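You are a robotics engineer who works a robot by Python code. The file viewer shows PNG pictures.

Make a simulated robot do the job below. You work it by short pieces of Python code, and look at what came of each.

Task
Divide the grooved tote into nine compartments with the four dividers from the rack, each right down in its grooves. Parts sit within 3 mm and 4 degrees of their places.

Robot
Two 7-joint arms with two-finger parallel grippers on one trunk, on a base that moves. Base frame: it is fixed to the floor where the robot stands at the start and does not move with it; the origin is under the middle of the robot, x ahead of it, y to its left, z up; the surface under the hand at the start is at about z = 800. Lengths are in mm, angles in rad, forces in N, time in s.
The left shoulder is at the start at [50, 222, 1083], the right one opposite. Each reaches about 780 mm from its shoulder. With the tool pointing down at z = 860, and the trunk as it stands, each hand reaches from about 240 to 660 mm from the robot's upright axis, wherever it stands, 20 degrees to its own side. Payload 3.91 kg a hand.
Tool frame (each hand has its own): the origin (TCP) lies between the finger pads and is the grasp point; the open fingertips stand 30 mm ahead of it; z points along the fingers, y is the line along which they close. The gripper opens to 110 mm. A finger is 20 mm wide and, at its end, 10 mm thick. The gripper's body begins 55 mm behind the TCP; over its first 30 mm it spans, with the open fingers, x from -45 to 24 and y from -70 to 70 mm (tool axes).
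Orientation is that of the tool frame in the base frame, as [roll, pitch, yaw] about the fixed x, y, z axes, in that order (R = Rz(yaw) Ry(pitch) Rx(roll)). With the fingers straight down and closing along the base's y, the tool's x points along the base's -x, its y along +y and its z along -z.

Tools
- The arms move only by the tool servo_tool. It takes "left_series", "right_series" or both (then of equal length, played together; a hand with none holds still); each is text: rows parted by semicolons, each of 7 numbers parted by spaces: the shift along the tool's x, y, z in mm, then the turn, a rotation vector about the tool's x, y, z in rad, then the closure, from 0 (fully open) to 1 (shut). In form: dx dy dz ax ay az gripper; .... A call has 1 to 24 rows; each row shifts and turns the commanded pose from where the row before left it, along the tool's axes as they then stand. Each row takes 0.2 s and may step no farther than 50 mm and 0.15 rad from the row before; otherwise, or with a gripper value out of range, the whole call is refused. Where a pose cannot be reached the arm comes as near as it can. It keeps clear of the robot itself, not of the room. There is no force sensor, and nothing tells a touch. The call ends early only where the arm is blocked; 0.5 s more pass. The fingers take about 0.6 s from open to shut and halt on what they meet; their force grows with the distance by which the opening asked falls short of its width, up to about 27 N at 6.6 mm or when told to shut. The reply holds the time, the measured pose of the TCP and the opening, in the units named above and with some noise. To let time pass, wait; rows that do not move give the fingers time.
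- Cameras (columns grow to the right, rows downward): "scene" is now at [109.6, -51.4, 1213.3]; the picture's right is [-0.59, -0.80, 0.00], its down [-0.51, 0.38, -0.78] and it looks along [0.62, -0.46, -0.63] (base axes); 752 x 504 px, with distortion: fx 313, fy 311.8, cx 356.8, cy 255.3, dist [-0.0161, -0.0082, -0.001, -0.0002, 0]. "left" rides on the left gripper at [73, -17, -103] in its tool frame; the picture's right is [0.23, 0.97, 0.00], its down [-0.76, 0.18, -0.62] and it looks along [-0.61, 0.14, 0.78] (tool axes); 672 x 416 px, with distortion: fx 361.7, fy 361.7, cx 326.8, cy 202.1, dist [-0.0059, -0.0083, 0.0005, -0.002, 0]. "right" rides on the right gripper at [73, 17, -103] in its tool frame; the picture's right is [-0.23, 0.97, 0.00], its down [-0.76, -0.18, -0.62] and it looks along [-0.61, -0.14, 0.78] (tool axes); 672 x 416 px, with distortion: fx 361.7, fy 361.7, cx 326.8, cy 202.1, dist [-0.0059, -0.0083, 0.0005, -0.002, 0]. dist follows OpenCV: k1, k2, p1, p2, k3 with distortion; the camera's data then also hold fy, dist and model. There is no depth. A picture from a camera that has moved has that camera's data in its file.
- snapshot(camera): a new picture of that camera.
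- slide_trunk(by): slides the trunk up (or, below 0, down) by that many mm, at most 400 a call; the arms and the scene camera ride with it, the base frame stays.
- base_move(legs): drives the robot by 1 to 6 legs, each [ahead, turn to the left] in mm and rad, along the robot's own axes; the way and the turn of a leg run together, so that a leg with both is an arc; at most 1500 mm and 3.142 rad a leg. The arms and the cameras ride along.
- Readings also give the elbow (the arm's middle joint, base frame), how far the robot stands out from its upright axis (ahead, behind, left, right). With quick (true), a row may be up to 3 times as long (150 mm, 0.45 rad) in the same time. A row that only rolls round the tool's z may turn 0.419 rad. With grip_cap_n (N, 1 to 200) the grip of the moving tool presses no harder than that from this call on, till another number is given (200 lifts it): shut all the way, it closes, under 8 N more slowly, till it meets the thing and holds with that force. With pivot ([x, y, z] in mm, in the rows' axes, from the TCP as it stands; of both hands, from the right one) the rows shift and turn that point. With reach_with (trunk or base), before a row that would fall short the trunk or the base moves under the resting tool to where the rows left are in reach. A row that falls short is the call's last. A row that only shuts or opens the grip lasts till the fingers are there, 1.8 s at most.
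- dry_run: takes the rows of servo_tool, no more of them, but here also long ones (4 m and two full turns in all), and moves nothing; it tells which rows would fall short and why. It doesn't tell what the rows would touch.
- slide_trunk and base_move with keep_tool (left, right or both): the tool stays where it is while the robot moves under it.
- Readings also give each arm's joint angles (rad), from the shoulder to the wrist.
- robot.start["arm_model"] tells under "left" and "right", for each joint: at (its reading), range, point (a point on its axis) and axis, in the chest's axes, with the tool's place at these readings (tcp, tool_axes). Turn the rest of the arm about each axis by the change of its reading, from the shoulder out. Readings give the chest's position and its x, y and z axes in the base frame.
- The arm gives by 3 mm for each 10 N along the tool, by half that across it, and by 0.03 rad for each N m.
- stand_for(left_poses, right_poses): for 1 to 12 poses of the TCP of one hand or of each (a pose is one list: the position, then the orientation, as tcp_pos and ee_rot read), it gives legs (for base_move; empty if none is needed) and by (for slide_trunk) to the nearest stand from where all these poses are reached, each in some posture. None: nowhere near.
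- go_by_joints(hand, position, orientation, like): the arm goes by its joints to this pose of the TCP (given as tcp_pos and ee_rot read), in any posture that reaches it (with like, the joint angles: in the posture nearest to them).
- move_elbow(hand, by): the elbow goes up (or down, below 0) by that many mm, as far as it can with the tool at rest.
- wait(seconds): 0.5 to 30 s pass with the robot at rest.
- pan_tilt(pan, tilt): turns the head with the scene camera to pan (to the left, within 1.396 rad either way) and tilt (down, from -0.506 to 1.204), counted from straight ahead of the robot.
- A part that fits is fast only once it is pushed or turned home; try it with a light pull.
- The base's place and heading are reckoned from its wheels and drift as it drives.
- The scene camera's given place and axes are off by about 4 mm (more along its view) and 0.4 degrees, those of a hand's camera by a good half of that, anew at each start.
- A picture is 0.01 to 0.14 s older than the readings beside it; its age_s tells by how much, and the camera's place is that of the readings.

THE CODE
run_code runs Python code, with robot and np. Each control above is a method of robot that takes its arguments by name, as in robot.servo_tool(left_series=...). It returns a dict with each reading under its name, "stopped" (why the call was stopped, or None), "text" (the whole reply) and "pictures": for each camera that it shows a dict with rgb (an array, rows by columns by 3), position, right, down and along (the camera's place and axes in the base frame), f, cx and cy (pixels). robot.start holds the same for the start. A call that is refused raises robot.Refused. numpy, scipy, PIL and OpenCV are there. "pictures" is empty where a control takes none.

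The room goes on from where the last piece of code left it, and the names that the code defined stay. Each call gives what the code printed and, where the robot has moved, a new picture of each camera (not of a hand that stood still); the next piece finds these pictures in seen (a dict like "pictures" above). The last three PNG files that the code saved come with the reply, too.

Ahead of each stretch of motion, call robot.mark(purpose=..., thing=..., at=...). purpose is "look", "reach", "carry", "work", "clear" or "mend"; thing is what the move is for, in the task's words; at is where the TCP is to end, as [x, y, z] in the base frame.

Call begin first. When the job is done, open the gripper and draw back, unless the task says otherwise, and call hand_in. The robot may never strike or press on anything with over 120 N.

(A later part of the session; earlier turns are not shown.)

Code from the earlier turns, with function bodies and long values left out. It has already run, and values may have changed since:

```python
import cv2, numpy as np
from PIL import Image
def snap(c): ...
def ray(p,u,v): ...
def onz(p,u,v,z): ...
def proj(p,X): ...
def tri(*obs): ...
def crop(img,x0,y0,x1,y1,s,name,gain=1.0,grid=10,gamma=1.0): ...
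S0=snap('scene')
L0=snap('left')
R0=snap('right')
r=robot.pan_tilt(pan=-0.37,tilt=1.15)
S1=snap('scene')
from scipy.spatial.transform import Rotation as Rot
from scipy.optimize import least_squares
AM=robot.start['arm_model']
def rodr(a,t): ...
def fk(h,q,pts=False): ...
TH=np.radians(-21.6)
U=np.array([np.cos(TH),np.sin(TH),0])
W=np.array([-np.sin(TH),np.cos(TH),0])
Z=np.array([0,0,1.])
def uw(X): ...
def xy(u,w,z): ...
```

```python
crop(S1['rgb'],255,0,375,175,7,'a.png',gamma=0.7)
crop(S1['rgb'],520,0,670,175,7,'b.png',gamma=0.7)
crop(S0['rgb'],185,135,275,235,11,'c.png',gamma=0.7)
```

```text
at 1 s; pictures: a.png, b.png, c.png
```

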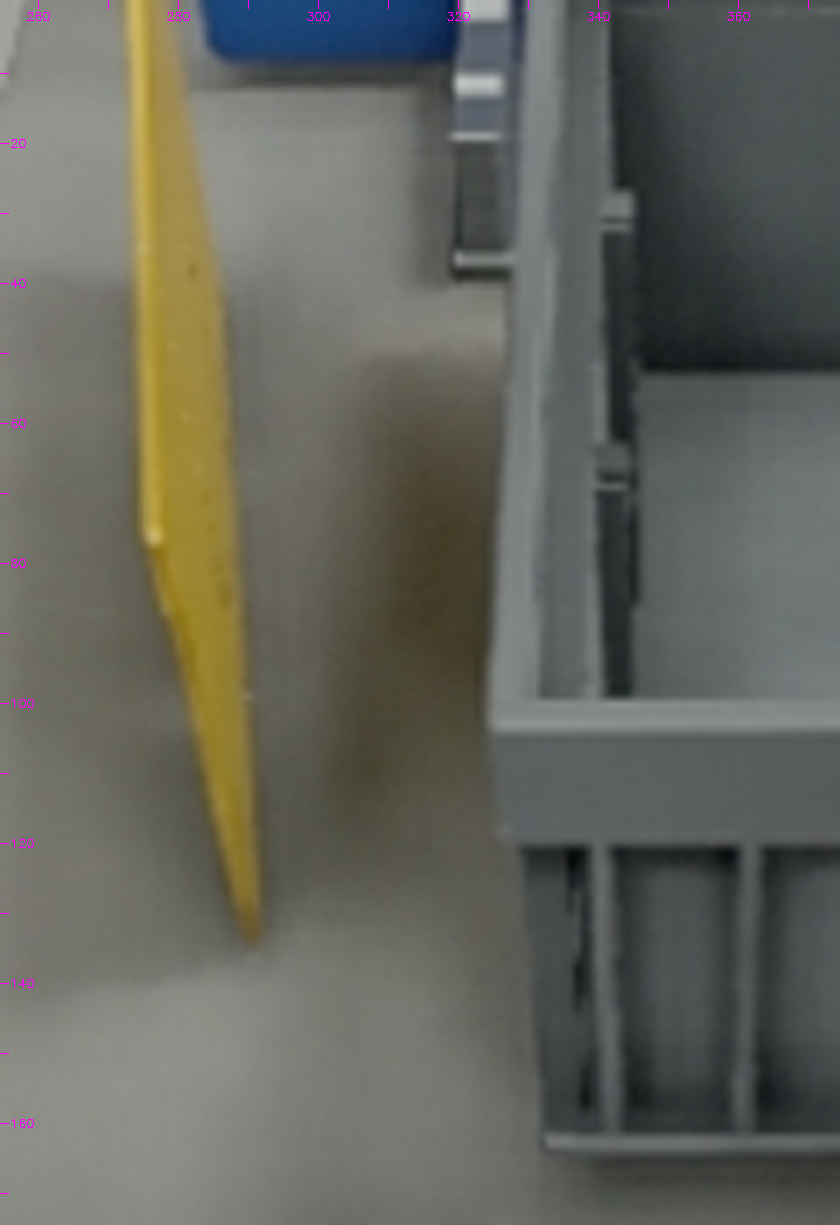

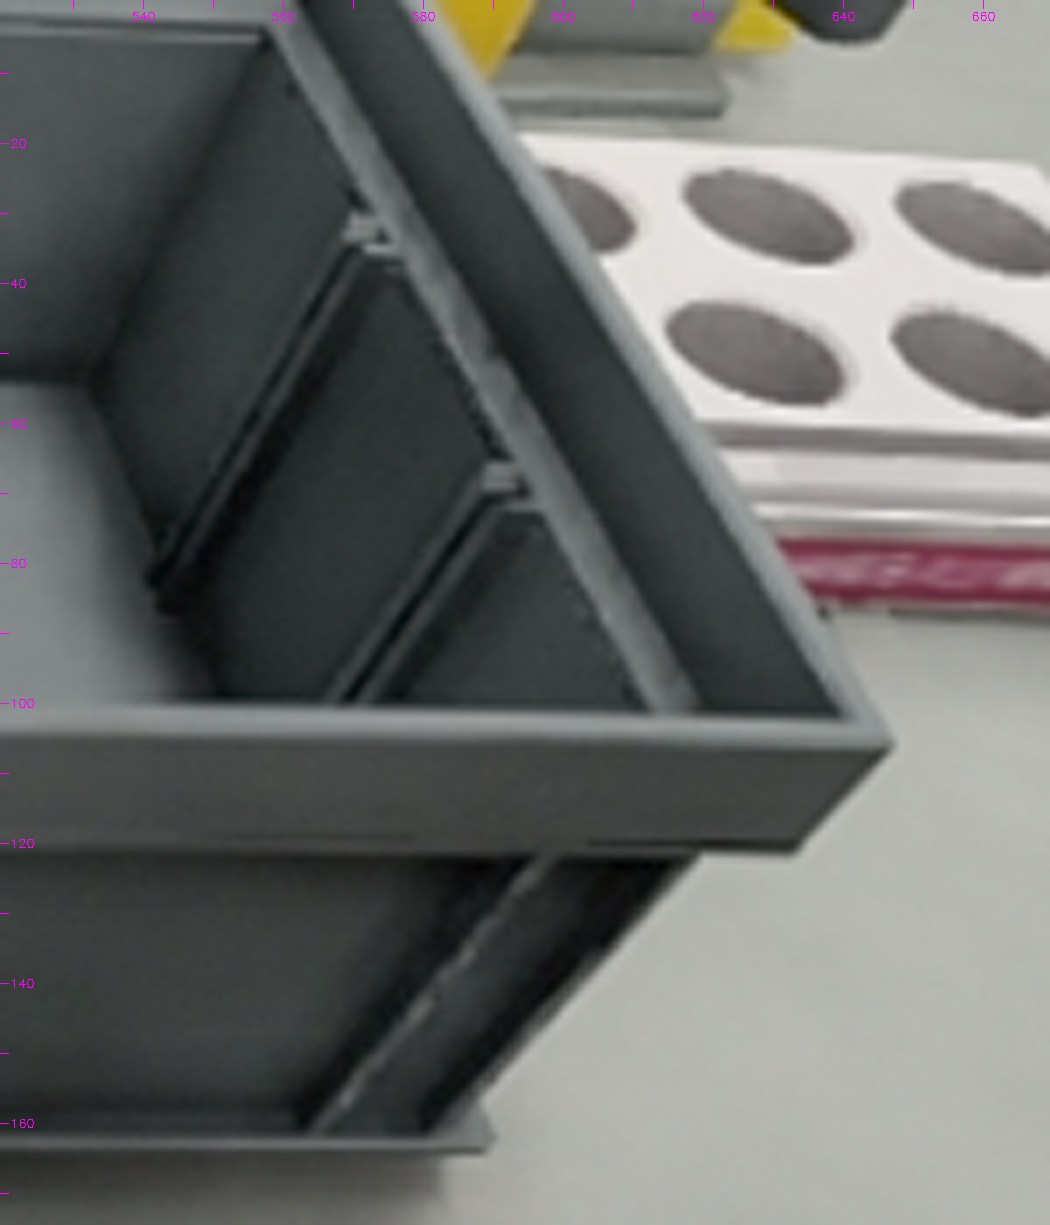

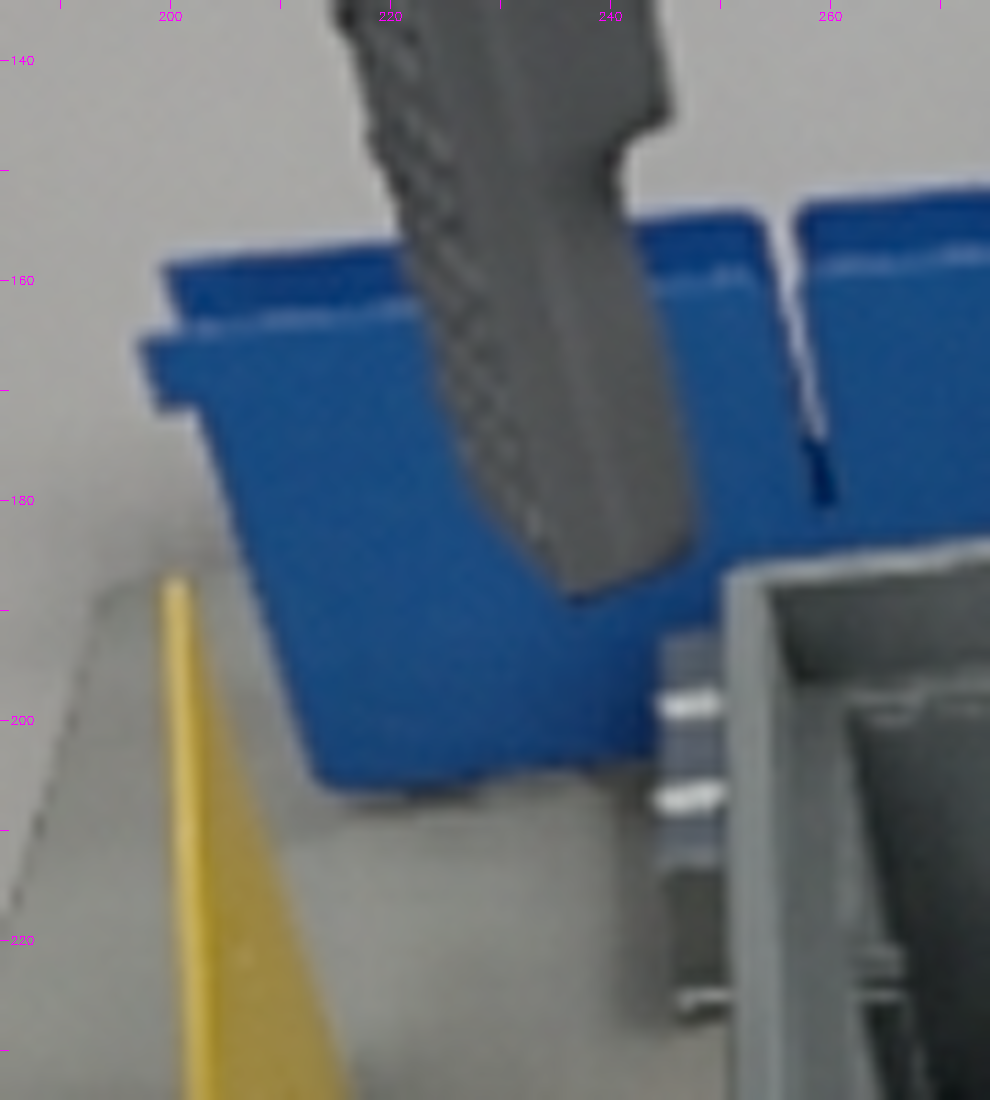

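```python
def corr(p,c):
    q=dict(p);M=np.stack([p['right'],p['down'],p['along']],1)
    M2=M@Rot.from_rotvec(c[3:6]).as_matrix()
    q['position']=p['position']+M@c[:3];q['right'],q['down'],q['along']=M2.T
    return q
imgs={'S0':(S0,0),'S1':(S1,0),'L0':(L0,1),'R0':(R0,2)}
def model(x):
    cu,cw,th,H,h,zt,tu,tw, yu,yw,yth,yH,yL,yz, bu,bw,bth,bH,bL,bz=x
    c=xy(cu,cw,0);t=TH+th;b=np.array([np.cos(t),np.sin(t),0]);a=np.array([-np.sin(t),np.cos(t),0])
    T=lambda A,B,z:c+a*A+b*B+Z*z
    yd=np.array([np.cos(TH+yth),np.sin(TH+yth),0]);yc=xy(yu,yw,0)
    bd=np.array([-np.sin(TH+bth),np.cos(TH+bth),0]);bc=xy(bu,bw,0)
    return dict(NL=T(200,-150,H),NR=T(-200,-150,H),FR=T(-200,150,H),FL=T(200,150,H),NLb=T(200,-150,H-h),NRb=T(-200,-150,H-h),TC=xy(tu,tw,zt),
      yNt=yc-yd*yL/2+Z*(yz+yH),yFt=yc+yd*yL/2+Z*(yz+yH),yNb=yc-yd*(yL/2-13)+Z*yz,
      bLt=bc+bd*bL/2+Z*(bz+bH),bRt=bc-bd*bL/2+Z*(bz+bH),bLb=bc+bd*(bL/2-9)+Z*bz)
obs=[('S0','NL',252,292.7),('S0','NR',519.7,244.8),('S0','FR',434,166),('S0','FL',250.3,186.2),('S1','NL',324.7,104),('S1','NR',647,106),('L0','NL',241,99.7),('R0','NR',208.7,53.7),
('S0','NLb',256,304.5),('S0','NRb',515,256.3),('S1','NLb',326,120),('S1','NRb',633,121.5),('L0','NLb',245,90.5),('R0','NRb',217,43),
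('S0','TC',136.5,400),('S1','TC',212,192),('L0','TC',395,113),
('S0','yNt',204.5,274),('S1','yNt',276.3,77.3),('L0','yNt',271,176),('S0','yFt',200.4,187),('S0','yNb',223.7,318),('S1','yNb',290.5,134.5),('L0','yNb',278.5,135.5),
('S0','bLt',197,165.3),('S0','bRt',359,150),('S0','bLb',213.7,206.7),('S1','bLb',284.7,8.5)]
x0=np.array([576,-152,0,920,20,800,390,228, 623,132,0.13,110,280,800, 885,-22,0,110,380,806.])
sig=np.array([[3,3,5,.005,.005,.005],[1.5,1.5,3,.003,.003,.003],[1.5,1.5,3,.003,.003,.003]])
def res(v):
    x=v[:20];C=v[20:].reshape(3,6);m=model(x);r=[]
    for n,k,a,b in obs:
        p,ci=imgs[n];r+=list((proj(corr(p,C[ci]),m[k])[0]-[a,b])/0.5)
    r+=list((C/sig).ravel());r+=[(x[17]-x[11])/1,(x[13]-x[5])/30,(x[19]-x[5]-6)/4,(x[18]-x[12]-100)/3]
    return np.array(r)
s=least_squares(res,np.r_[x0,np.zeros(18)],x_scale='jac')
sd=np.sqrt(np.diag(np.linalg.inv(s.jac.T@s.jac)))
for n,a,b in zip('cu,cw,th,H,h,zt,tu,tw,yu,yw,yth,yH,yL,yz,bu,bw,bth,bH,bL,bz'.split(','),s.x,sd):print(n,round(a,3),round(b,3))
C0=s.x[20:].reshape(3,6);print(C0*[1,1,1,1e3,1e3,1e3]);print(s.fun[:2*len(obs)].reshape(-1,2).T*.5)
Sc=corr(S0,C0[0]);zt=s.x[19]+s.x[17]
print('blue2',uw(onz(Sc,199,158.5,zt)),uw(onz(Sc,354.7,144.3,zt)))
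for z in (s.x[5]+s.x[11],s.x[13]+s.x[11]):
    a,b=uw(onz(Sc,360.5,158.3,z)),uw(onz(Sc,463.5,148,z));print('y2',a,b,np.linalg.norm(a-b))
```

```text
cu 574.585 0.884
cw -152.001 1.348
th 0.003 0.002
H 918.623 1.616
h 23.732 0.459
zt 797.419 3.176
tu 384.89 1.828
tw 223.4 1.981
yu 627.907 3.063
yw 131.867 1.629
yth 0.126 0.004
yH 110.647 0.962
yL 284.057 2.812
yz 798.674 3.126
bu 872.68 6.717
bw -24.502 1.91
bth -0.002 0.011
bH 110.732 1.127
bL 384.816 3.256
bz 803.34 3.744
[[-0.3   1.92  2.77 -5.01  7.12 -3.79]
 [ 1.06 -0.6  -1.18 -0.06  0.92 -0.88]
 [-0.16  0.32  1.22 -1.18 -0.15 -0.24]]
[[ 0.18  0.21 -0.22 -0.08 -0.29  0.24 -0.36  0.08 -0.13 -0.11 -0.   -0.12  0.24 -0.1  -0.1   0.05  0.15 -0.1  -0.31  0.68 -0.09  0.66  0.23 -0.65
  -0.48 -0.05  0.42  0.19]
 [-0.22 -0.34  0.43  0.65 -0.47  0.4   0.29 -0.56  0.38 -0.07 -0.28  0.   -0.43  0.63 -0.64  0.59 -0.06  0.17 -0.35 -0.37 -0.1  -0.12  0.43  0.6
   0.17  0.05  0.22 -0.32]]
blue2 [914.64 167.22 914.07] [ 914.18 -216.83  914.07]
y2 [ 834.5  -210.54  908.07] [ 836.66 -493.59  908.07] 283.0605798998439
y2 [ 831.54 -209.7   909.32] [ 833.69 -491.57  909.32] 281.88372428506347
at 1 s; pictures: none, as the robot has not moved
```

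```python
def toolR(ang):  # fingers down, tool x at angle ang (rad) in the given frame
    x=np.array([np.cos(ang),np.sin(ang),0]);z=np.array([0,0,-1.]);return np.stack([x,np.cross(z,x),z],1)
def ik(h,X,R,q0,n=1):
    rg=np.array(AM[h]['range']);best=None
    def f(q):
        x,r=fk(h,q);return np.r_[(x-X)/200,Rot.from_matrix(R.T@r).as_rotvec(),0.002*(q-q0)]
    s=least_squares(f,np.clip(q0,rg[:,0]+.06,rg[:,1]-.06),bounds=(rg[:,0]+.05,rg[:,1]-.05))
    return s.x,np.linalg.norm(s.fun[:6])
def test(u0,w0,psi,zs,poses,h='left'):
    q=np.array(AM[h]['at']);Rz=Rot.from_euler('z',psi).as_matrix()
    for n,p,ang in poses:
        X=Rz.T@(np.array(p)-[u0,w0,zs]);R=toolR(ang-psi)
        q,e=ik(h,X,R,q);_,_,Pp,_=fk(h,q,True)
        print(n,q,round(e,3),'d',round(np.linalg.norm(Pp[5]-Pp[1])),'elbow',Rz@Pp[3]+[u0,w0,zs])
H2=np.pi/2
poses=[('b1up',(873,-24,980),H2),('b1',(873,-24,905),H2),('b1lift',(830,-24,1035),H2),('near up',(529,-152,1035),H2),('near',(529,-152,905),H2),('b2',(914,-24,905),H2),('b2 lift',(914,-24,960),H2),('far up',(620,-152,1035),H2),('far',(620,-152,905),H2),
('y1',(628,132,900),np.pi+.126),('y1up',(628,132,1035),np.pi+.126),('ylup',(575,-91,1035),np.pi),('yl',(575,-91,905),np.pi)]
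test(155,-65,np.radians(-50),1125,poses)
def path(legs,st=(0,0,-TH)):
    u,w,h=st;out=[]
    for a,t in legs:
        for i in range(40):
            u+=a/40*np.cos(h+t/80);w+=a/40*np.sin(h+t/80);h+=t/40;out.append((u,w,h))
    return np.array(out)
def clear(Pth):
    m=1e9;m2=1e9
    for u,w,h in Pth:
        for c in [(423,167),(423,207),(463,167)]:
            d=np.array(c)-[u,w];x=d@[np.cos(h),np.sin(h)];y=d@[-np.sin(h),np.cos(h)]
            m=min(m,np.hypot(max(abs(x)-293,0),max(abs(y)-293,0)));m2=min(m2,np.hypot(*d)-293)
    return round(m),round(m2)
for legs in ([(170,-1.25)],[(0,-.35),(172,-.9)],[(0,-.5),(172,-.6)],[(0,-.85),(168,0),(0,-.4)],[(0,-.85),(175,-.3)]):
    Pt=path(legs);e=Pt[-1];print(legs,e[:2],np.degrees(e[2]),clear(Pt),'sh',e[:2]+Rot.from_euler('z',e[2]).apply([50,222,0])[:2])
```

```text
b1up [ 1.72  1.28 -1.61  1.09  1.56 -1.68 -0.89] 0.0 d 521 elbow [ 637.69  140.39 1139.37]
b1 [ 1.56  1.29 -1.66  1.1   1.62 -1.47 -0.89] 0.0 d 520 elbow [ 637.76  141.16 1121.81]
b1lift [ 1.82  1.37 -1.53  1.32  1.55 -1.85 -0.75] 0.0 d 487 elbow [ 627.11  165.19 1145.18]
near up [ 1.9   1.15 -1.53  2.3   1.91 -1.73  0.48] 0.0 d 276 elbow [ 644.1   107.24 1171.45]
near [ 1.61  1.17 -1.75  2.36  1.49 -1.46  0.49] 0.0 d 259 elbow [ 647.35  109.29 1127.29]
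b2 [ 1.54  1.12 -1.66  0.73  1.65 -1.48 -1.09] 0.0 d 561 elbow [ 650.86   92.3  1118.89]
b2 lift [ 1.67  1.12 -1.66  0.74  1.6  -1.61 -1.08] 0.0 d 561 elbow [ 650.44   93.22 1138.57]
far up [ 1.88  1.23 -1.58  2.04  1.8  -1.78  0.14] 0.0 d 340 elbow [ 639.59  128.88 1161.4 ]
far [ 1.63  1.26 -1.75  2.1   1.53 -1.46  0.14] 0.0 d 326 elbow [ 640.25  134.01 1128.29]
y1 [ 1.58  2.29 -1.71  2.25  1.48 -1.47  0.96] 0.0 d 288 elbow [ 421.04  330.89 1120.5 ]
y1up [ 1.59  2.23 -1.19  2.19  1.8  -1.89  0.99] 0.0 d 303 elbow [ 437.52  326.79 1129.62]
ylup [ 1.63  1.42 -1.22  2.31  1.87 -1.87  1.81] 0.0 d 273 elbow [ 620.38  179.76 1135.82]
yl [ 1.35  1.48 -1.47  2.38  1.47 -1.5   1.77] 0.0 d 256 elbow [ 612.13  194.41 1116.98]
[(170, -1.25)] [154.28 -39.07] -50.019724391352895 (0, 46) sh [356.52  65.26]
[(0, -0.35), (172, -0.9)] [151.6  -68.25] -50.01972439135287 (0, 66) sh [353.84  36.08]
[(0, -0.5), (172, -0.6)] [154.5  -69.55] -41.42535746439059 (0, 65) sh [338.87  63.82]
[(0, -0.85), (168, 0), (0, -0.4)] [149.55 -76.54] -50.0197243913529 (40, 73) sh [351.79  27.79]
[(0, -0.85), (175, -0.3)] [ 141.59 -101.73] -44.29014644004455 (40, 96) sh [332.4   22.27]
at 1 s; pictures: none, as the robot has not moved
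```

```python
legs=[(0,-0.952),(226,0)]
Pt=path(legs,(-1.5,-1,-TH+0.004));e=Pt[-1];print(e[:2],np.degrees(e[2]),clear(Pt),'sh',e[:2]+Rot.from_euler('z',e[2]).apply([50,222,0])[:2])
robot.mark(purpose="reach",thing="long dividers in the rack",at=[286,-487,1132])
r=robot.base_move(legs=[list(l) for l in legs]);print(r['text'])
r=robot.pan_tilt(pan=0.57,tilt=0.68);print(r['text'])
S2=snap('scene');L2=snap('left')
crop(S2['rgb'],0,0,752,504,2,'a.png',gamma=0.7,grid=25)
```

```text
[ 188.65 -123.15] -32.716398978402026 (42, 80) sh [350.7   36.61]
time_s: 5.3
left_tcp_pos: [295.4, -491.3, 1130.9]
left_ee_rot: [-3.14, -0.002, 2.199]
left_opening: 110.0
left_joint angles: [2.025, 0.056, -1.279, 1.466, 2.016, -1.902, 1.555]
left_elbow: [495.4, -315.0, 1217.7]
right_tcp_pos: [-23.4, -656.5, 1075.9]
right_ee_rot: [-3.141, -0.004, 2.2]
right_opening: 110.0
right_joint angles: [0.384, 1.766, 0.161, 2.004, -1.143, 1.974, -2.642]
right_elbow: [-255.0, -527.9, 1149.3]
trunk travel left (down, up): [-325.0, 157.0]
robot x, y, heading: [133.7, -186.0, -0.94]
stands out: [393.0, 293.0, 293.0, 580.0]
chest position: [134.9, -189.2, 1082.8]
chest axes: [[0.5874, -0.8093, -0.0022], [0.8093, 0.5874, 0.0], [0.0013, -0.0018, 1.0]]
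head pan, tilt: [-0.387, 1.121]
time_s: 6.9
left_tcp_pos: [294.0, -489.8, 1130.2]
left_ee_rot: [3.141, 0.0, 2.2]
left_opening: 110.0
left_joint angles: [2.025, 0.056, -1.279, 1.468, 2.016, -1.902, 1.555]
left_elbow: [495.4, -315.0, 1217.7]
right_tcp_pos: [-25.4, -654.3, 1077.8]
right_ee_rot: [-3.142, 0.001, 2.199]
right_opening: 110.0
right_joint angles: [0.387, 1.766, 0.159, 2.005, -1.145, 1.974, -2.642]
right_elbow: [-255.0, -527.9, 1149.3]
trunk travel left (down, up): [-325.0, 157.0]
robot x, y, heading: [133.7, -186.0, -0.94]
stands out: [391.0, 293.0, 293.0, 580.0]
chest position: [137.0, -186.0, 1083.4]
chest axes: [[0.5874, -0.8093, 0.0], [0.8093, 0.5874, 0.0], [0.0, 0.0, 1.0]]
head pan, tilt: [0.569, 0.681]
at 7 s; pictures: scene, right, left, a.png
```

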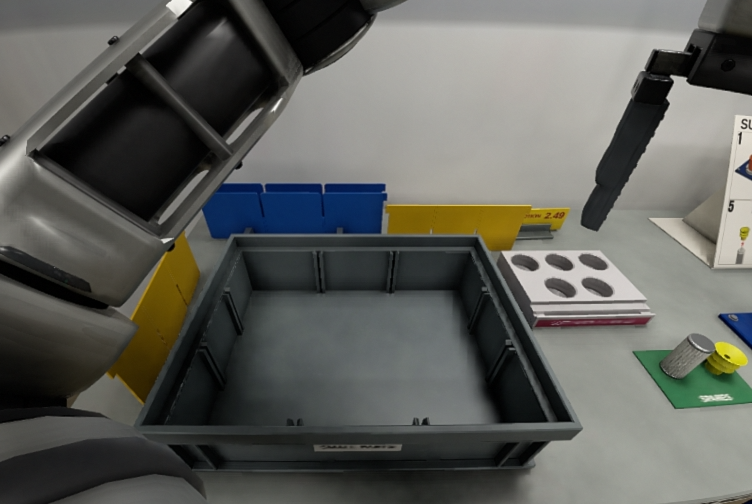

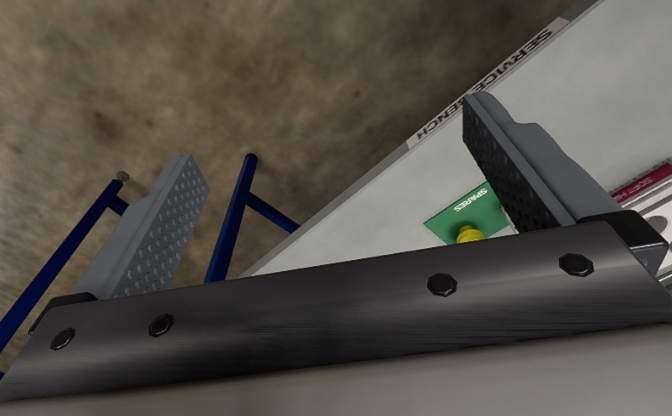

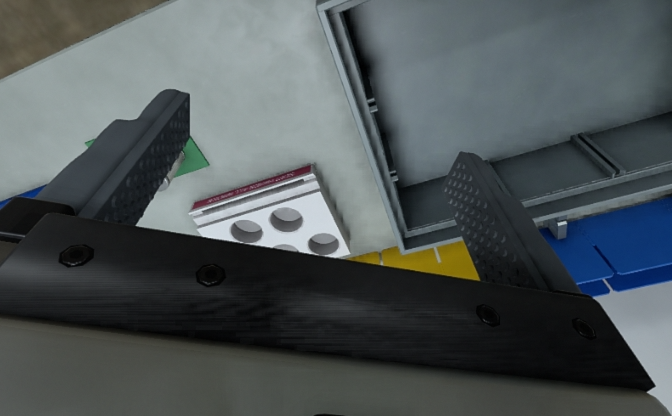

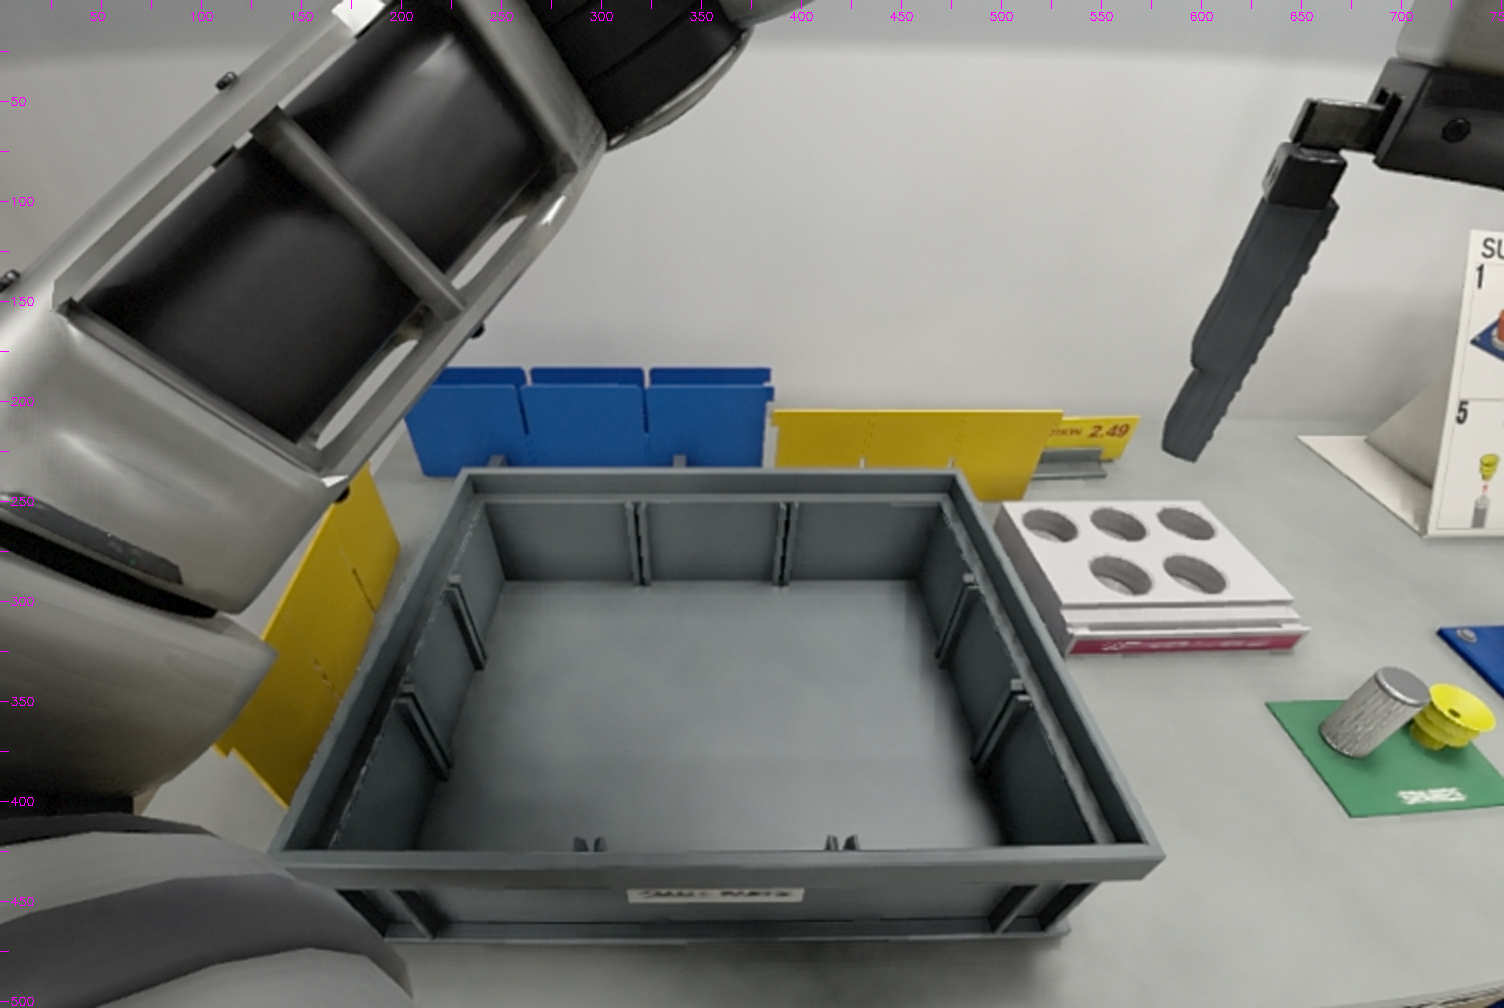

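```python
def avg(c,n=6):
    ps=[snap(c) for _ in range(n)];p=dict(ps[-1])
    p['rgb']=np.mean([q['rgb'].astype(np.float32) for q in ps],0)
    for k in ('position','right','down','along'):p[k]=np.mean([q[k] for q in ps],0)
    p['spread']=np.std([q['position'] for q in ps],0);p['noise']=float(np.std(ps[0]['rgb'].astype(float)-ps[1]['rgb']))
    return p
import time
t0=time.time();S2=avg('scene');L2=avg('left');print(time.time()-t0,S2['spread'],S2['noise'],L2['spread'],L2['noise'],S2['position'],L2['position'])
crop(S2['rgb'],180,220,340,400,7,'a.png',gamma=0.6)
crop(S2['rgb'],370,190,590,450,5,'b.png',gamma=0.6)
crop(L2['rgb'],300,0,672,300,4,'c.png',gamma=0.6)
```

```text
5.419088840484619 [0. 0. 0.] 1.0825626577648786 [0. 0. 0.] 2.840729287489265 [ 239.7 -251.8 1213.6] [ 237.2 -442.3 1233.6]
at 7 s; pictures: a.png, b.png, c.png
```

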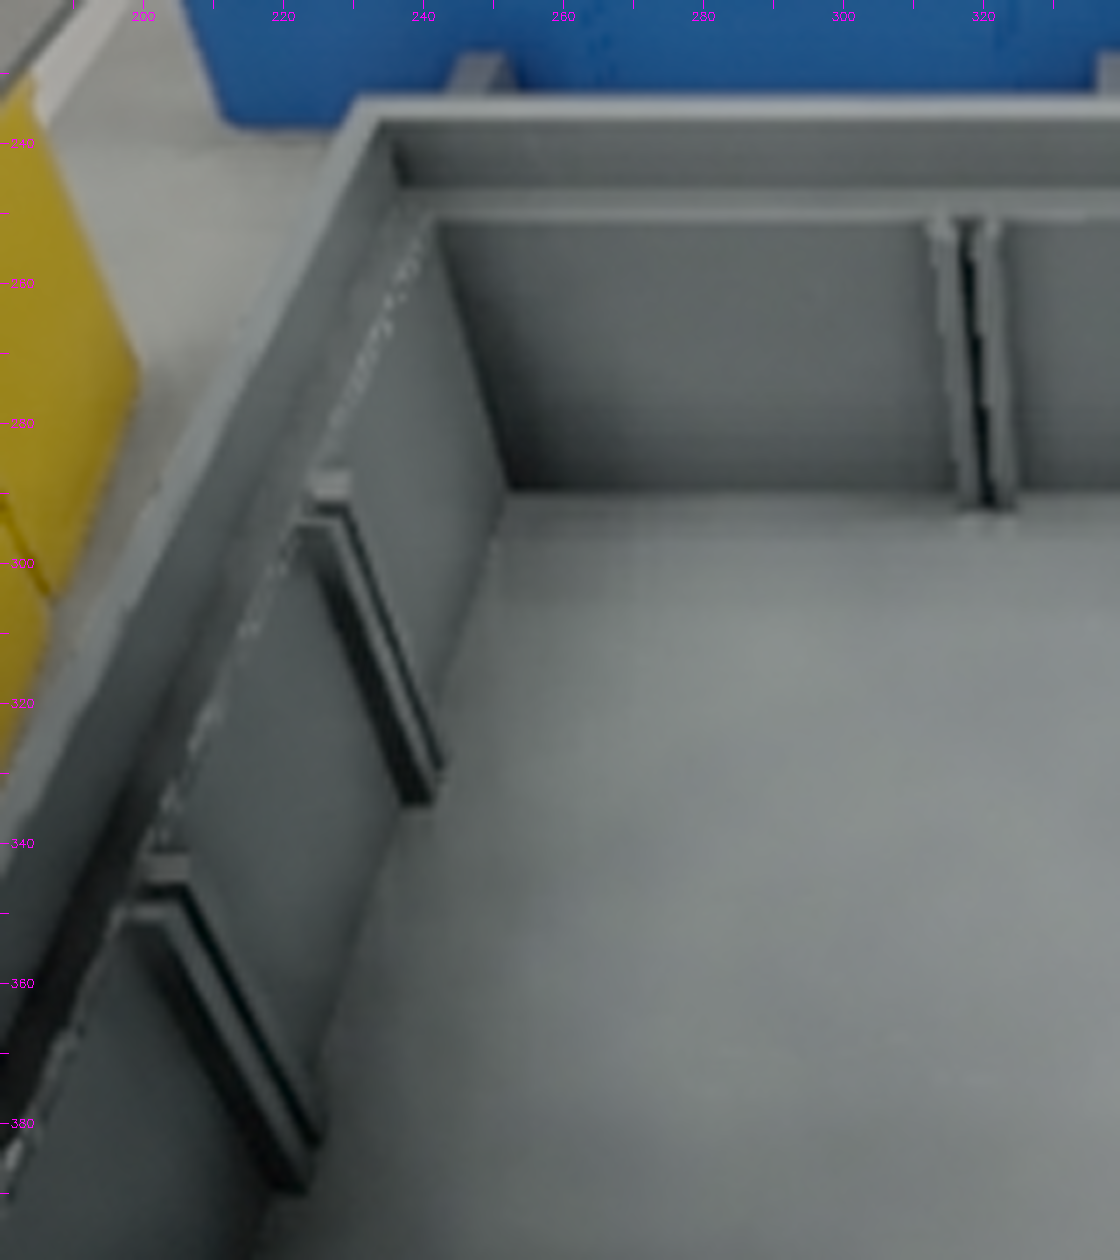

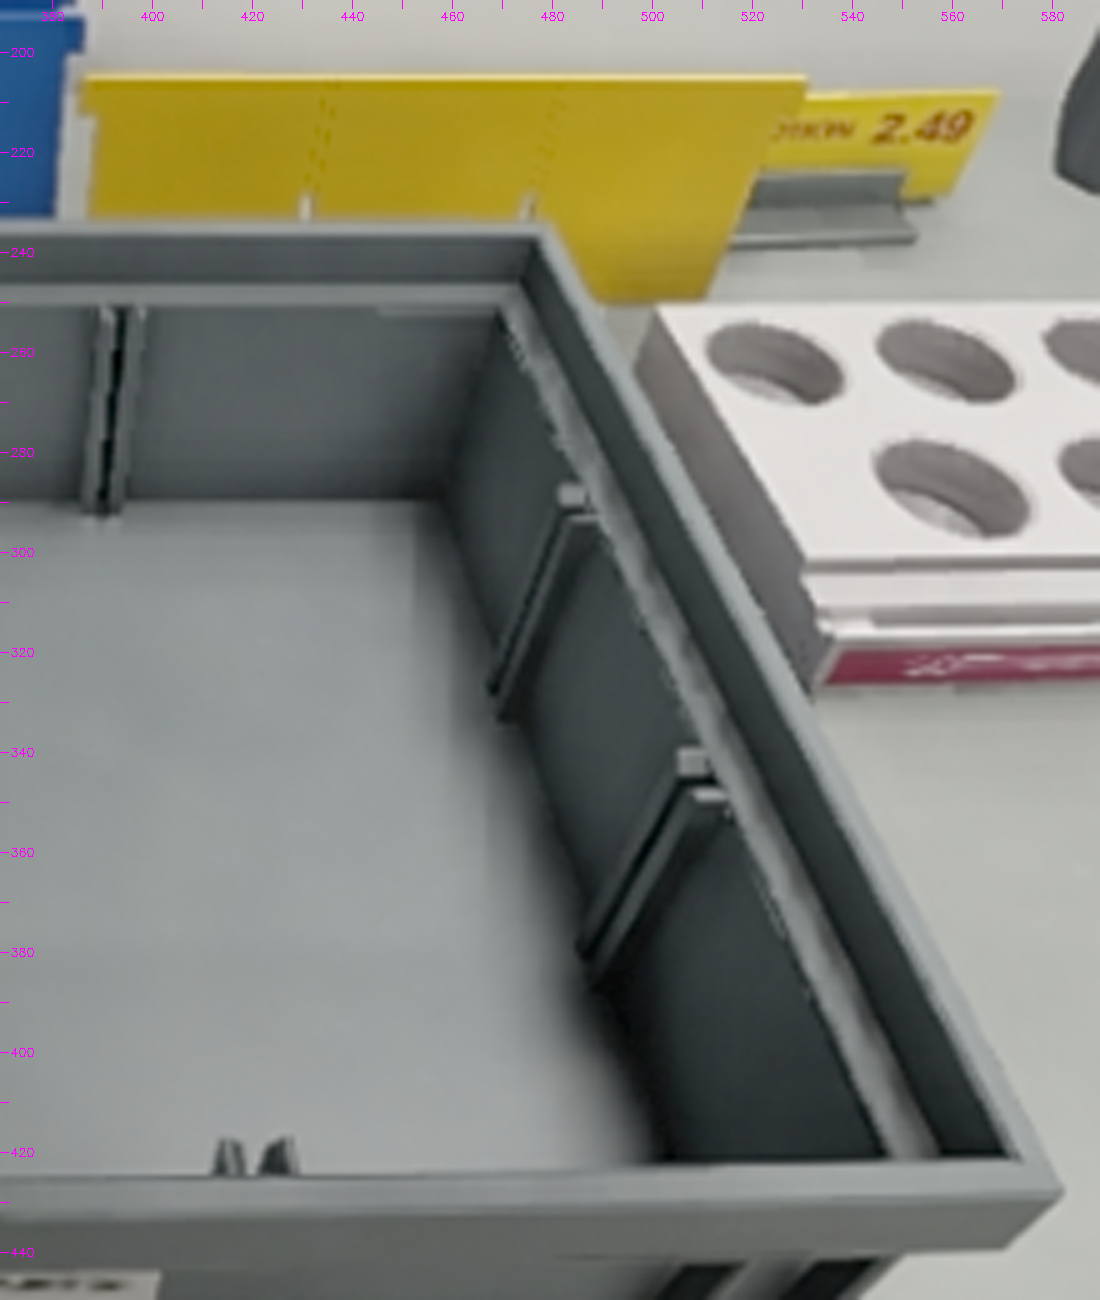

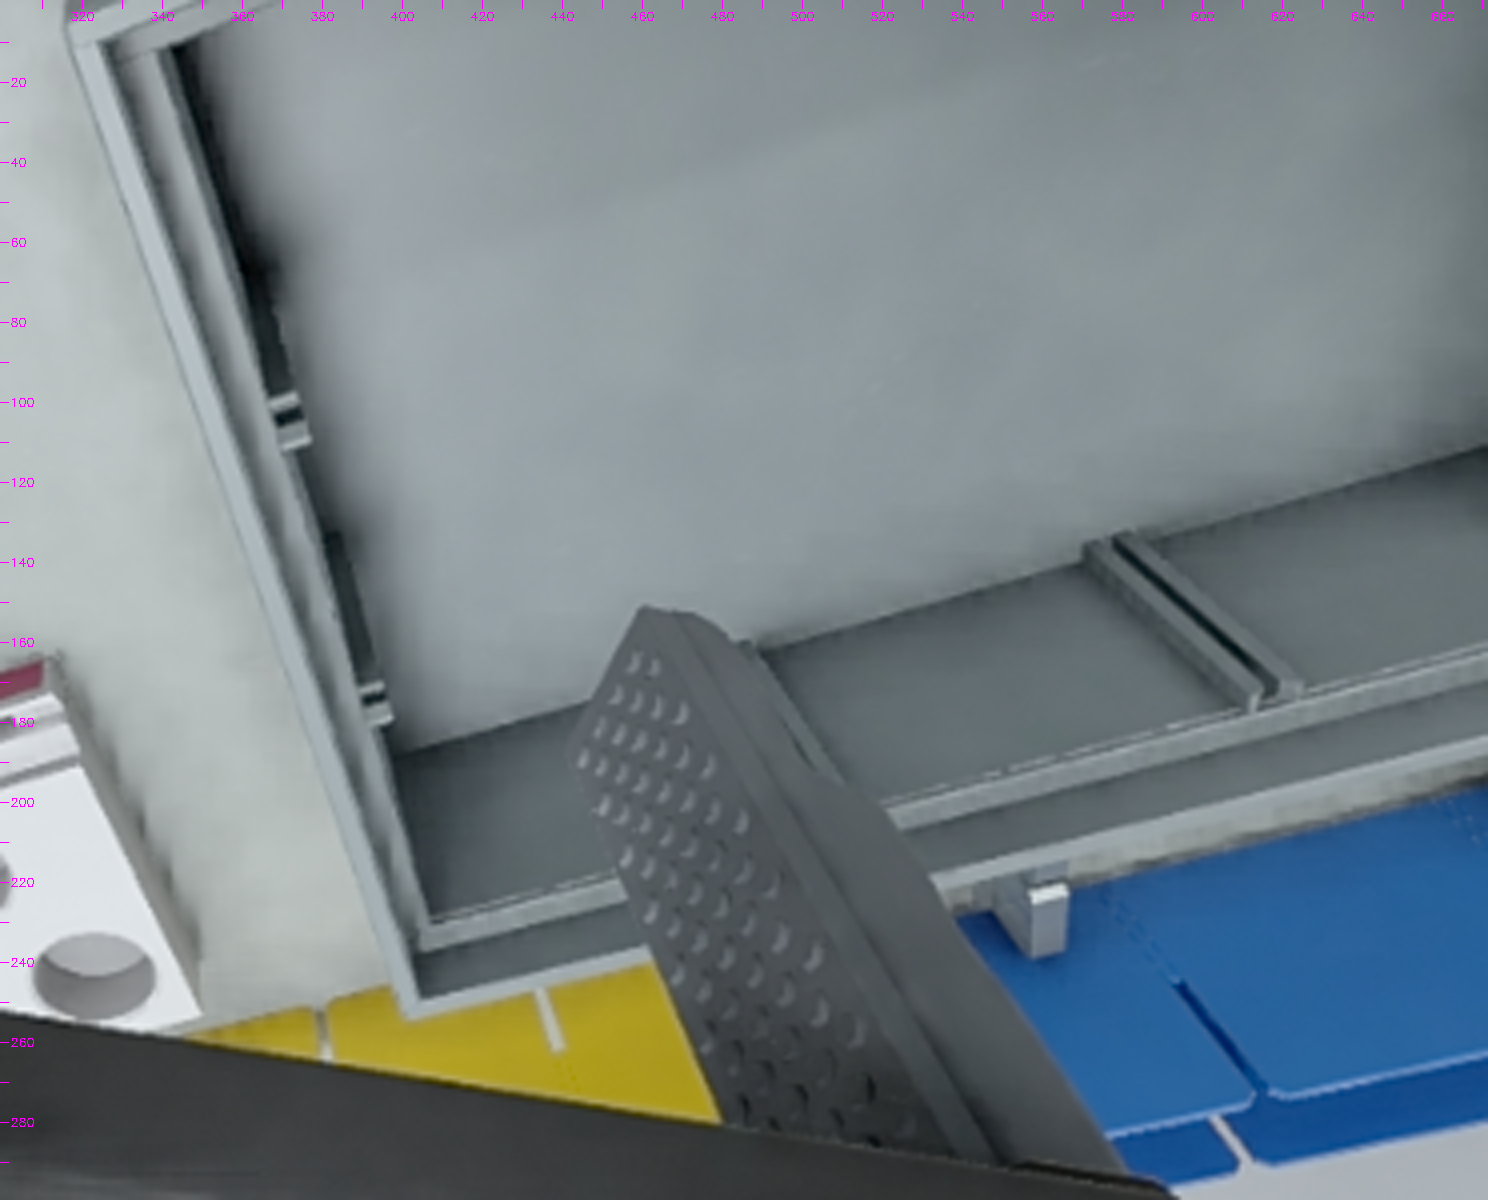

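```python
from scipy.ndimage import map_coordinates
from matplotlib.path import Path as MPath
def fproj(p,X):
    X=np.atleast_2d(X)-p['position'];z=X@p['along'];x=X@p['right']/z;y=X@p['down']/z
    k1,k2,p1,p2,k3=p['dist'];r2=x*x+y*y;k=1+k1*r2+k2*r2*r2
    return np.stack([p['f']*(x*k+2*p1*x*y+p2*(r2+2*x*x))+p['cx'],p['fy']*(y*k+p1*(r2+2*y*y)+2*p2*x*y)+p['cy']],1)
```

```text
Traceback (most recent call last):
  File "code12", line 3, in <module>
    from matplotlib.path import Path as MPath
ModuleNotFoundError: No module named 'matplotlib'
at 7 s; pictures: none, as the robot has not moved
```

```python
def fproj(p,X):
    X=np.atleast_2d(X)-p['position'];z=X@p['along'];x=X@p['right']/z;y=X@p['down']/z
    k1,k2,p1,p2,k3=p['dist'];r2=x*x+y*y;k=1+k1*r2+k2*r2*r2
    return np.stack([p['f']*(x*k+2*p1*x*y+p2*(r2+2*x*x))+p['cx'],p['fy']*(y*k+p1*(r2+2*y*y)+2*p2*x*y)+p['cy']],1)
# parameters: name -> value ; priors: name -> (mean, sigma)
V={};PR={}
def par(n,v,s): V[n]=np.atleast_1d(np.array(v,float));PR[n]=(V[n].copy(),np.broadcast_to(np.array(s,float),V[n].shape).copy())
for n,v,s in [('A',200,3),('B',150,3),('t',6.5,3),('d',20,5),('Ai',184,5),('Bi',134,5),('D',115,5),('h',24,3),('ga',61.5,5),('gb',44.7,5),('rp',7,3),('g',4.5,2),('rt',3.5,2)]:par(n,v,s)
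par('c_scene',[0]*6,[3,3,5,.005,.005,.005]);par('c_left',[0]*6,[1.7,1.7,3,.003,.003,.003]);par('c_right',[0]*6,[1.7,1.7,3,.003,.003,.003])
V['c_scene']=C0[0].copy()
par('T0',[574.6,-152,918.6,0.003],[20,20,20,.1])
par('odo0',[0,0,0],[8,8,.02])
def toteF(V,n):
    cu,cw,z,th=V[n];t=TH+th
    return xy(cu,cw,z),np.array([[np.cos(t),-np.sin(t),0],[np.sin(t),np.cos(t),0],[0,0,1]])   # local x = across (far +), y = along (left +)
def tote_edges(V):
    g=lambda n:V[n][0];E={}
    def ring(n,a,b,z):
        E[n+'N']=((-b,-a,z),(-b,a,z));E[n+'F']=((b,-a,z),(b,a,z));E[n+'L']=((-b,a,z),(b,a,z));E[n+'R']=((-b,-a,z),(b,-a,z))
    A,B,t,d,Ai,Bi,D=[g(n) for n in('A','B','t','d','Ai','Bi','D')]
    ring('out',A,B,0);ring('in',A-t,B-t,0);ring('cre',A-t,B-t,-d);ring('led',Ai,Bi,-d);ring('flo',Ai,Bi,-D);ring('low',A,B,-g('h'))
    for sa in(-1,1):
        for sb in(-1,1):
            E[f'cor{sa}{sb}']=((sb*Bi,sa*Ai,-d),(sb*Bi,sa*Ai,-D))
            for k,o in enumerate((-g('g')/2-g('rt'),-g('g')/2,g('g')/2,g('g')/2+g('rt'))):
                E[f'ribS{sa}{sb}_{k}']=((sb*g('gb')+o,sa*(Ai-g('rp')),-d-12),(sb*g('gb')+o,sa*(Ai-g('rp')),-D+3))
                E[f'ribL{sa}{sb}_{k}']=((sb*(Bi-g('rp')),sa*g('ga')+o,-d-12),(sb*(Bi-g('rp')),sa*g('ga')+o,-D+3))
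    return {k:np.array(v,float) for k,v in E.items()}
def tote_boxes(V):
    g=lambda n:V[n][0];A,B,t,d,Ai,Bi,D=[g(n) for n in('A','B','t','d','Ai','Bi','D')];h=g('h');Bx=[]
    def add(x0,x1,y0,y1,z0,z1):Bx.append((np.minimum([x0,y0,z0],[x1,y1,z1]),np.maximum([x0,y0,z0],[x1,y1,z1])))
    for s in(-1,1):
        add(s*B,s*(B-t),-A,A,-h,0);add(-B,B,s*A,s*(A-t),-h,0)
        add(s*B,s*Bi,-A,A,-h,-d);add(-B,B,s*A,s*Ai,-h,-d)
        add(s*(Bi+3),s*Bi,-Ai,Ai,-D,-d);add(-Bi,Bi,s*(Ai+3),s*Ai,-D,-d)
        for s2 in(-1,1):
            w=g('g')/2+g('rt')
            add(s2*g('gb')-w,s2*g('gb')+w,s*Ai,s*(Ai-g('rp')),-D,-d);add(s*Bi,s*(Bi-g('rp')),s2*g('ga')-w,s2*g('ga')+w,-D,-d)
    return Bx
def hidden(o,X,Bx,shr=0.3):
    d=X-o;hid=np.zeros(len(X),bool)
    with np.errstate(divide='ignore',invalid='ignore'):
        for lo,hi in Bx:
            t0=(lo+shr-o)/d;t1=(hi-shr-o)/d
            a=np.minimum(t0,t1).max(1);b=np.maximum(t0,t1).min(1)
            hid|=(a<b)&(a<0.999)&(b>0)
    return hid
def camof(V,im):
    p=corr(im['p'],V['c_'+im['cam']]+(V['n_'+im['name']] if 'n_'+im['name'] in V else 0))
    if im.get('odo'):
        o=V[im['odo']];R=Rot.from_euler('z',o[2]).as_matrix();c=xy(575,-152,0)
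        p['position']=R@(p['position']-c)+c+[o[0],o[1],0]
        for k in('right','down','along'):p[k]=R@p[k]
    return p
IM={}
def addim(name,p,cam,polys=(),odo=None,objs=None,noise=(0.3,0.001)):
    m=np.zeros(p['rgb'].shape[:2],np.uint8)
    for q in polys:cv2.fillPoly(m,[np.array(q,np.int32)],1)
    m=cv2.dilate(m,np.ones((7,7),np.uint8));m[:4]=1;m[-4:]=1;m[:,:4]=1;m[:,-4:]=1
    IM[name]=dict(name=name,p=p,cam=cam,mask=m,odo=odo,objs=objs or ['T0'],img=np.asarray(p['rgb'],np.float32),obs=[])
    par('n_'+name,[0]*6,[noise[0]]*3+[noise[1]]*3)
def objdata(V,n,cache):
    if n not in cache:
        if n[0]=='T':
            if 'te' not in cache:cache['te']=tote_edges(V)
            cache[n]=(*toteF(V,n),cache['te'])
        else: cache[n]=(*divF(V,n),div_edges(V,n))
    return cache[n]
def boxes(V,n):return tote_boxes(V) if n[0]=='T' else div_boxes(V,n)
def find(im,R=2.5,use=('out','in','cre','led','flo','low'),step=6,gmin=2.5):
    p=camof(V,im);cache={};im['obs']=[];img=im['img'];Hh,Ww=im['mask'].shape
    occ=[(objdata(V,n,cache)[:2],boxes(V,n)) for n in im['objs']]
    for n in im['objs']:
        o,Rm,E=objdata(V,n,cache);cl=Rm.T@(p['position']-o)
        names=[k for k in E if k.startswith(tuple(use))] if n[0]=='T' else div_pick(V,n,cl)
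        for k in names:
            if (n,k) in im.get('skip',()) or k in im.get('skip',()):continue
            a,b=E[k];N=max(2,int(np.linalg.norm(b-a)/step*1.0));t=(np.arange(N)+.5)/N
            mg=min(0.3,4/np.linalg.norm(b-a));t=mg+(1-2*mg)*t
            X=(a+np.outer(t,b-a))@Rm.T+o
            ok=((X-p['position'])@p['along']>0.45*np.linalg.norm(X-p['position'],axis=1))
            for (o2,R2),Bx in occ:
                for dd in ([0,0,0],):ok&=~hidden(R2.T@(p['position']-o2),(X-o2)@R2,Bx)
            uv=fproj(p,X);e=fproj(p,X+Rm@(b-a)/np.linalg.norm(b-a))-uv;e/=np.linalg.norm(e,axis=1)[:,None];nn=e[:,::-1]*[1,-1]
            ok&=(uv[:,0]>4)&(uv[:,0]<Ww-5)&(uv[:,1]>4)&(uv[:,1]<Hh-5)
            ok[ok]&=im['mask'][uv[ok,1].round().astype(int),uv[ok,0].round().astype(int)]==0
            if ok.sum()<2:continue
            t,uv,e,nn=t[ok],uv[ok],e[ok],nn[ok]
            s=np.arange(-R-1,R+1.01,0.25);l=np.arange(-2,2.1,1)
            G=uv[:,None,None,:]+s[None,:,None,None]*nn[:,None,None,:]+l[None,None,:,None]*e[:,None,None,:]
            I=cv2.remap(img,G[...,0].reshape(len(t),-1).astype(np.float32),G[...,1].reshape(len(t),-1).astype(np.float32),cv2.INTER_CUBIC).reshape(len(t),len(s),len(l),3).mean(2)
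            if n[0]=='T':ch=I.mean(2);gr=np.abs(ch[:,4:]-ch[:,:-4])
            else:
                dI=I[:,4:]-I[:,:-4];gr=np.linalg.norm(dI,axis=2)/1.7
            s2=s[2:-2];wgt=np.exp(-s2**2/(2*(R*0.9)**2));T=[];Q=[];Nn=[]
            for i in range(len(t)):
                gi=gr[i];lm=np.r_[False,(gi[1:-1]>=gi[:-2])&(gi[1:-1]>gi[2:]),False]&(gi>gmin)&(np.abs(s2)<=R)
                if not lm.any():continue
                j=np.argmax(np.where(lm,np.sqrt(gi)*wgt,0));den=gi[j-1]-2*gi[j]+gi[j+1]
                off=s2[j]+0.25*0.5*(gi[j-1]-gi[j+1])/den
                T.append(t[i]);Q.append(uv[i]+off*nn[i]);Nn.append(nn[i])
            if len(T)>=2:im['obs'].append((n,k,np.array(T),np.array(Q),np.array(Nn)))
def resid(V,im,cache):
    p=camof(V,im);X=[]
    for n,k,T,Q,Nn in im['obs']:
        o,Rm,E=objdata(V,n,cache);a,b=E[k];X.append((a+np.outer(T,b-a))@Rm.T+o)
    if not X:return np.zeros(0)
    return ((fproj(p,np.vstack(X))-np.vstack([o[3] for o in im['obs']]))*np.vstack([o[4] for o in im['obs']])).sum(1)
SD={}
def solve(free,names,extra=None,iters=4,sc=0.35):
    sz=[len(V[n]) for n in free];ix=np.cumsum([0]+sz);sg=np.concatenate([PR[n][1] for n in free]);mu=np.concatenate([PR[n][0] for n in free])
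    x=np.concatenate([V[n] for n in free])
    w0=np.concatenate([np.concatenate([np.full(len(o[2]),1/np.sqrt(1+len(o[2])/2.)) for o in IM[n]['obs']]+[np.zeros(0)]) for n in names])/0.25
    def f(x):
        Vv=dict(V)
        for n,a,b in zip(free,ix[:-1],ix[1:]):Vv[n]=x[a:b]
        cache={};r=np.concatenate([resid(Vv,IM[n],cache) for n in names])
        return r,(np.array(extra(Vv)) if extra else np.zeros(0))
    for it in range(iters):
        r,e=f(x);J=[];Je=[]
        for i in range(len(x)):
            y=x.copy();hh=min(sg[i]*1e-2,1e-2) if sg[i]>0.25 else 1e-5;y[i]+=hh;r2,e2=f(y);J.append((r2-r)/hh);Je.append((e2-e)/hh)
        J=np.array(J).T;Je=np.array(Je).T.reshape(len(e),len(x));dx=np.zeros(len(x))
        for k in range(8):
            w=w0/np.sqrt(1+((r+J@dx)/(sc*(4 if k<2 and it==0 else 1)))**2)
            Aa=np.vstack([J*w[:,None],Je,np.diag(1/sg)]);bb=np.r_[r*w,e,(x-mu)/sg]
            dx=-np.linalg.lstsq(Aa*sg,bb,rcond=None)[0]*sg
        x=x+dx
    sd=np.sqrt(np.diag(np.linalg.inv((Aa*sg).T@(Aa*sg))))*sg
    for n,a,b in zip(free,ix[:-1],ix[1:]):V[n]=x[a:b].copy();SD[n]=sd[a:b]
    return f(x)[0]
def report(names,free=()):
    for n in names:
        r=resid(V,IM[n],{});i=0;s=[]
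        for o in IM[n]['obs']:s.append(f"{o[0] if o[0][0]!='T' else ''}{o[1]}:{np.median(r[i:i+len(o[2])]):.2f}({len(o[2])})");i+=len(o[2])
        print(n,' '.join(s))
    for n in free:
        k=np.where(PR[n][1]<0.25,1e3,1);print(n,V[n]*k,'+-',SD.get(n,0)*k)
def overlay(n,x0,y0,x1,y1,s,name,gamma=0.6,use=None,pts=True):
    im=IM[n];crop(im['img'],x0,y0,x1,y1,s,name,gamma=gamma);c=np.array(Image.open(name));p=camof(V,im);cache={}
    tf=lambda q:tuple(int(round(v*16)) for v in((q[0]-x0+.5)*s-.5,(q[1]-y0+.5)*s-.5))
    occ=[(objdata(V,m,cache)[:2],boxes(V,m)) for m in im['objs']]
    for m in im['objs']:
        o,Rm,E=objdata(V,m,cache)
        for k,(a,b) in E.items():
            if use and m[0]=='T' and not k.startswith(tuple(use)):continue
            N=max(3,int(np.linalg.norm(b-a)/2));X=(a+np.outer(np.linspace(0,1,N),b-a))@Rm.T+o
            ok=((X-p['position'])@p['along']>0.45*np.linalg.norm(X-p['position'],axis=1))
            for (o2,R2),Bx in occ:ok&=~hidden(R2.T@(p['position']-o2),(X-o2)@R2,Bx)
            for q in fproj(p,X[ok]):cv2.circle(c,tf(q),12,(255,0,0) if m[0]=='T' else (0,255,0),-1,cv2.LINE_AA,4)
    if pts:
        for o in im['obs']:
            for q in o[3]:cv2.circle(c,tf(q),20,(0,255,255),-1,cv2.LINE_AA,4)
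    Image.fromarray(c).save(name)
LBODY=[(0,198),(60,200),(76,213),(600,292),(672,380),(672,416),(0,416)]
LFO=[[(10,200),(115,118),(140,115),(165,87),(191,92),(191,138),(138,225),(70,220)],[(441,188),(459,149),(482,153),(600,295),(480,283)]]
RBODY=[(0,330),(50,295),(95,296),(578,218),(636,207),(672,245),(672,416),(0,416)]
RFO=[[(72,297),(130,205),(172,155),(190,152),(211,190),(165,292)],[(461,95),(490,89),(537,120),(625,212),(515,235),(461,140)]]
addim('S0',S0,'scene',[[(195,30),(230,30),(250,185),(235,192),(222,175)],[(465,195),(488,195),(510,105),(478,105)]],odo='odo0')
addim('S1',S1,'scene',[],odo='odo0')
addim('L0',L0,'left',[LBODY]+LFO,odo='odo0')
addim('R0',R0,'right',[RBODY]+RFO,odo='odo0')
addim('S2',S2,'scene',[[(0,400),(100,410),(175,445),(210,504),(0,504)]])
addim('L2',L2,'left',[LBODY]+LFO)
pts=[('S2',(-1,1),(135.5,427)),('S2',(-1,-1),(582.3,428)),('S2',(1,-1),(478.3,233.5)),('S2',(1,1),(230.7,233.5)),('L2',(-1,-1),(316.2,8)),('L2',(1,-1),(401.5,254.3)),
('S0',(-1,1),(252,292.7)),('S0',(-1,-1),(519.7,244.8)),('S0',(1,-1),(434,166)),('S0',(1,1),(250.3,186.2)),('S1',(-1,1),(324.7,104)),('S1',(-1,-1),(647,106)),('L0',(-1,1),(241,99.7)),('R0',(-1,-1),(208.7,53.7))]
def ex(Vv):
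    o,Rm=toteF(Vv,'T0');return np.concatenate([(fproj(camof(Vv,IM[n]),o+Rm@[sb*Vv['B'][0],sa*Vv['A'][0],0])[0]-q)/0.6 for n,(sb,sa),q in pts])
names=list(IM);base=['T0','odo0','c_scene','c_left','c_right']+['n_'+n for n in names]
solve(base+['A','B'],names,ex);print(ex(V)*.6);report([],base[:5]+['A','B'])
overlay('S2',120,215,600,480,3,'a.png');overlay('L2',300,0,672,300,4,'b.png')
```

```text
[-1.31  1.54 -1.18 -1.59  1.63  0.26  2.27 -0.17  0.05 -0.16 -0.38  0.35  0.24 -0.21 -0.22 -0.15 -0.04  0.32  0.13  0.59 -0.07 -0.37  0.27  0.18
  0.25 -0.08  0.04  0.08]
T0 [ 581.13 -148.84  916.8    11.36] +- [2.1  1.21 3.   2.72]
odo0 [6.24 0.49 6.78] +- [1.02 1.44 2.9 ]
c_scene [ 0.84  0.91  4.18 -7.77  4.15 -5.58] +- [1.38 1.53 1.66 2.17 2.42 2.06]
c_left [ 0.33 -0.12 -1.12 -0.64 -0.68  2.24] +- [1.19 1.32 2.01 2.62 2.63 2.56]
c_right [ 0.46  0.97  1.7  -0.94  0.5  -0.1 ] +- [1.45 1.46 2.61 2.89 2.9  2.98]
A [199.73] +- [1.07]
B [149.53] +- [0.97]
at 7 s; pictures: a.png, b.png
```

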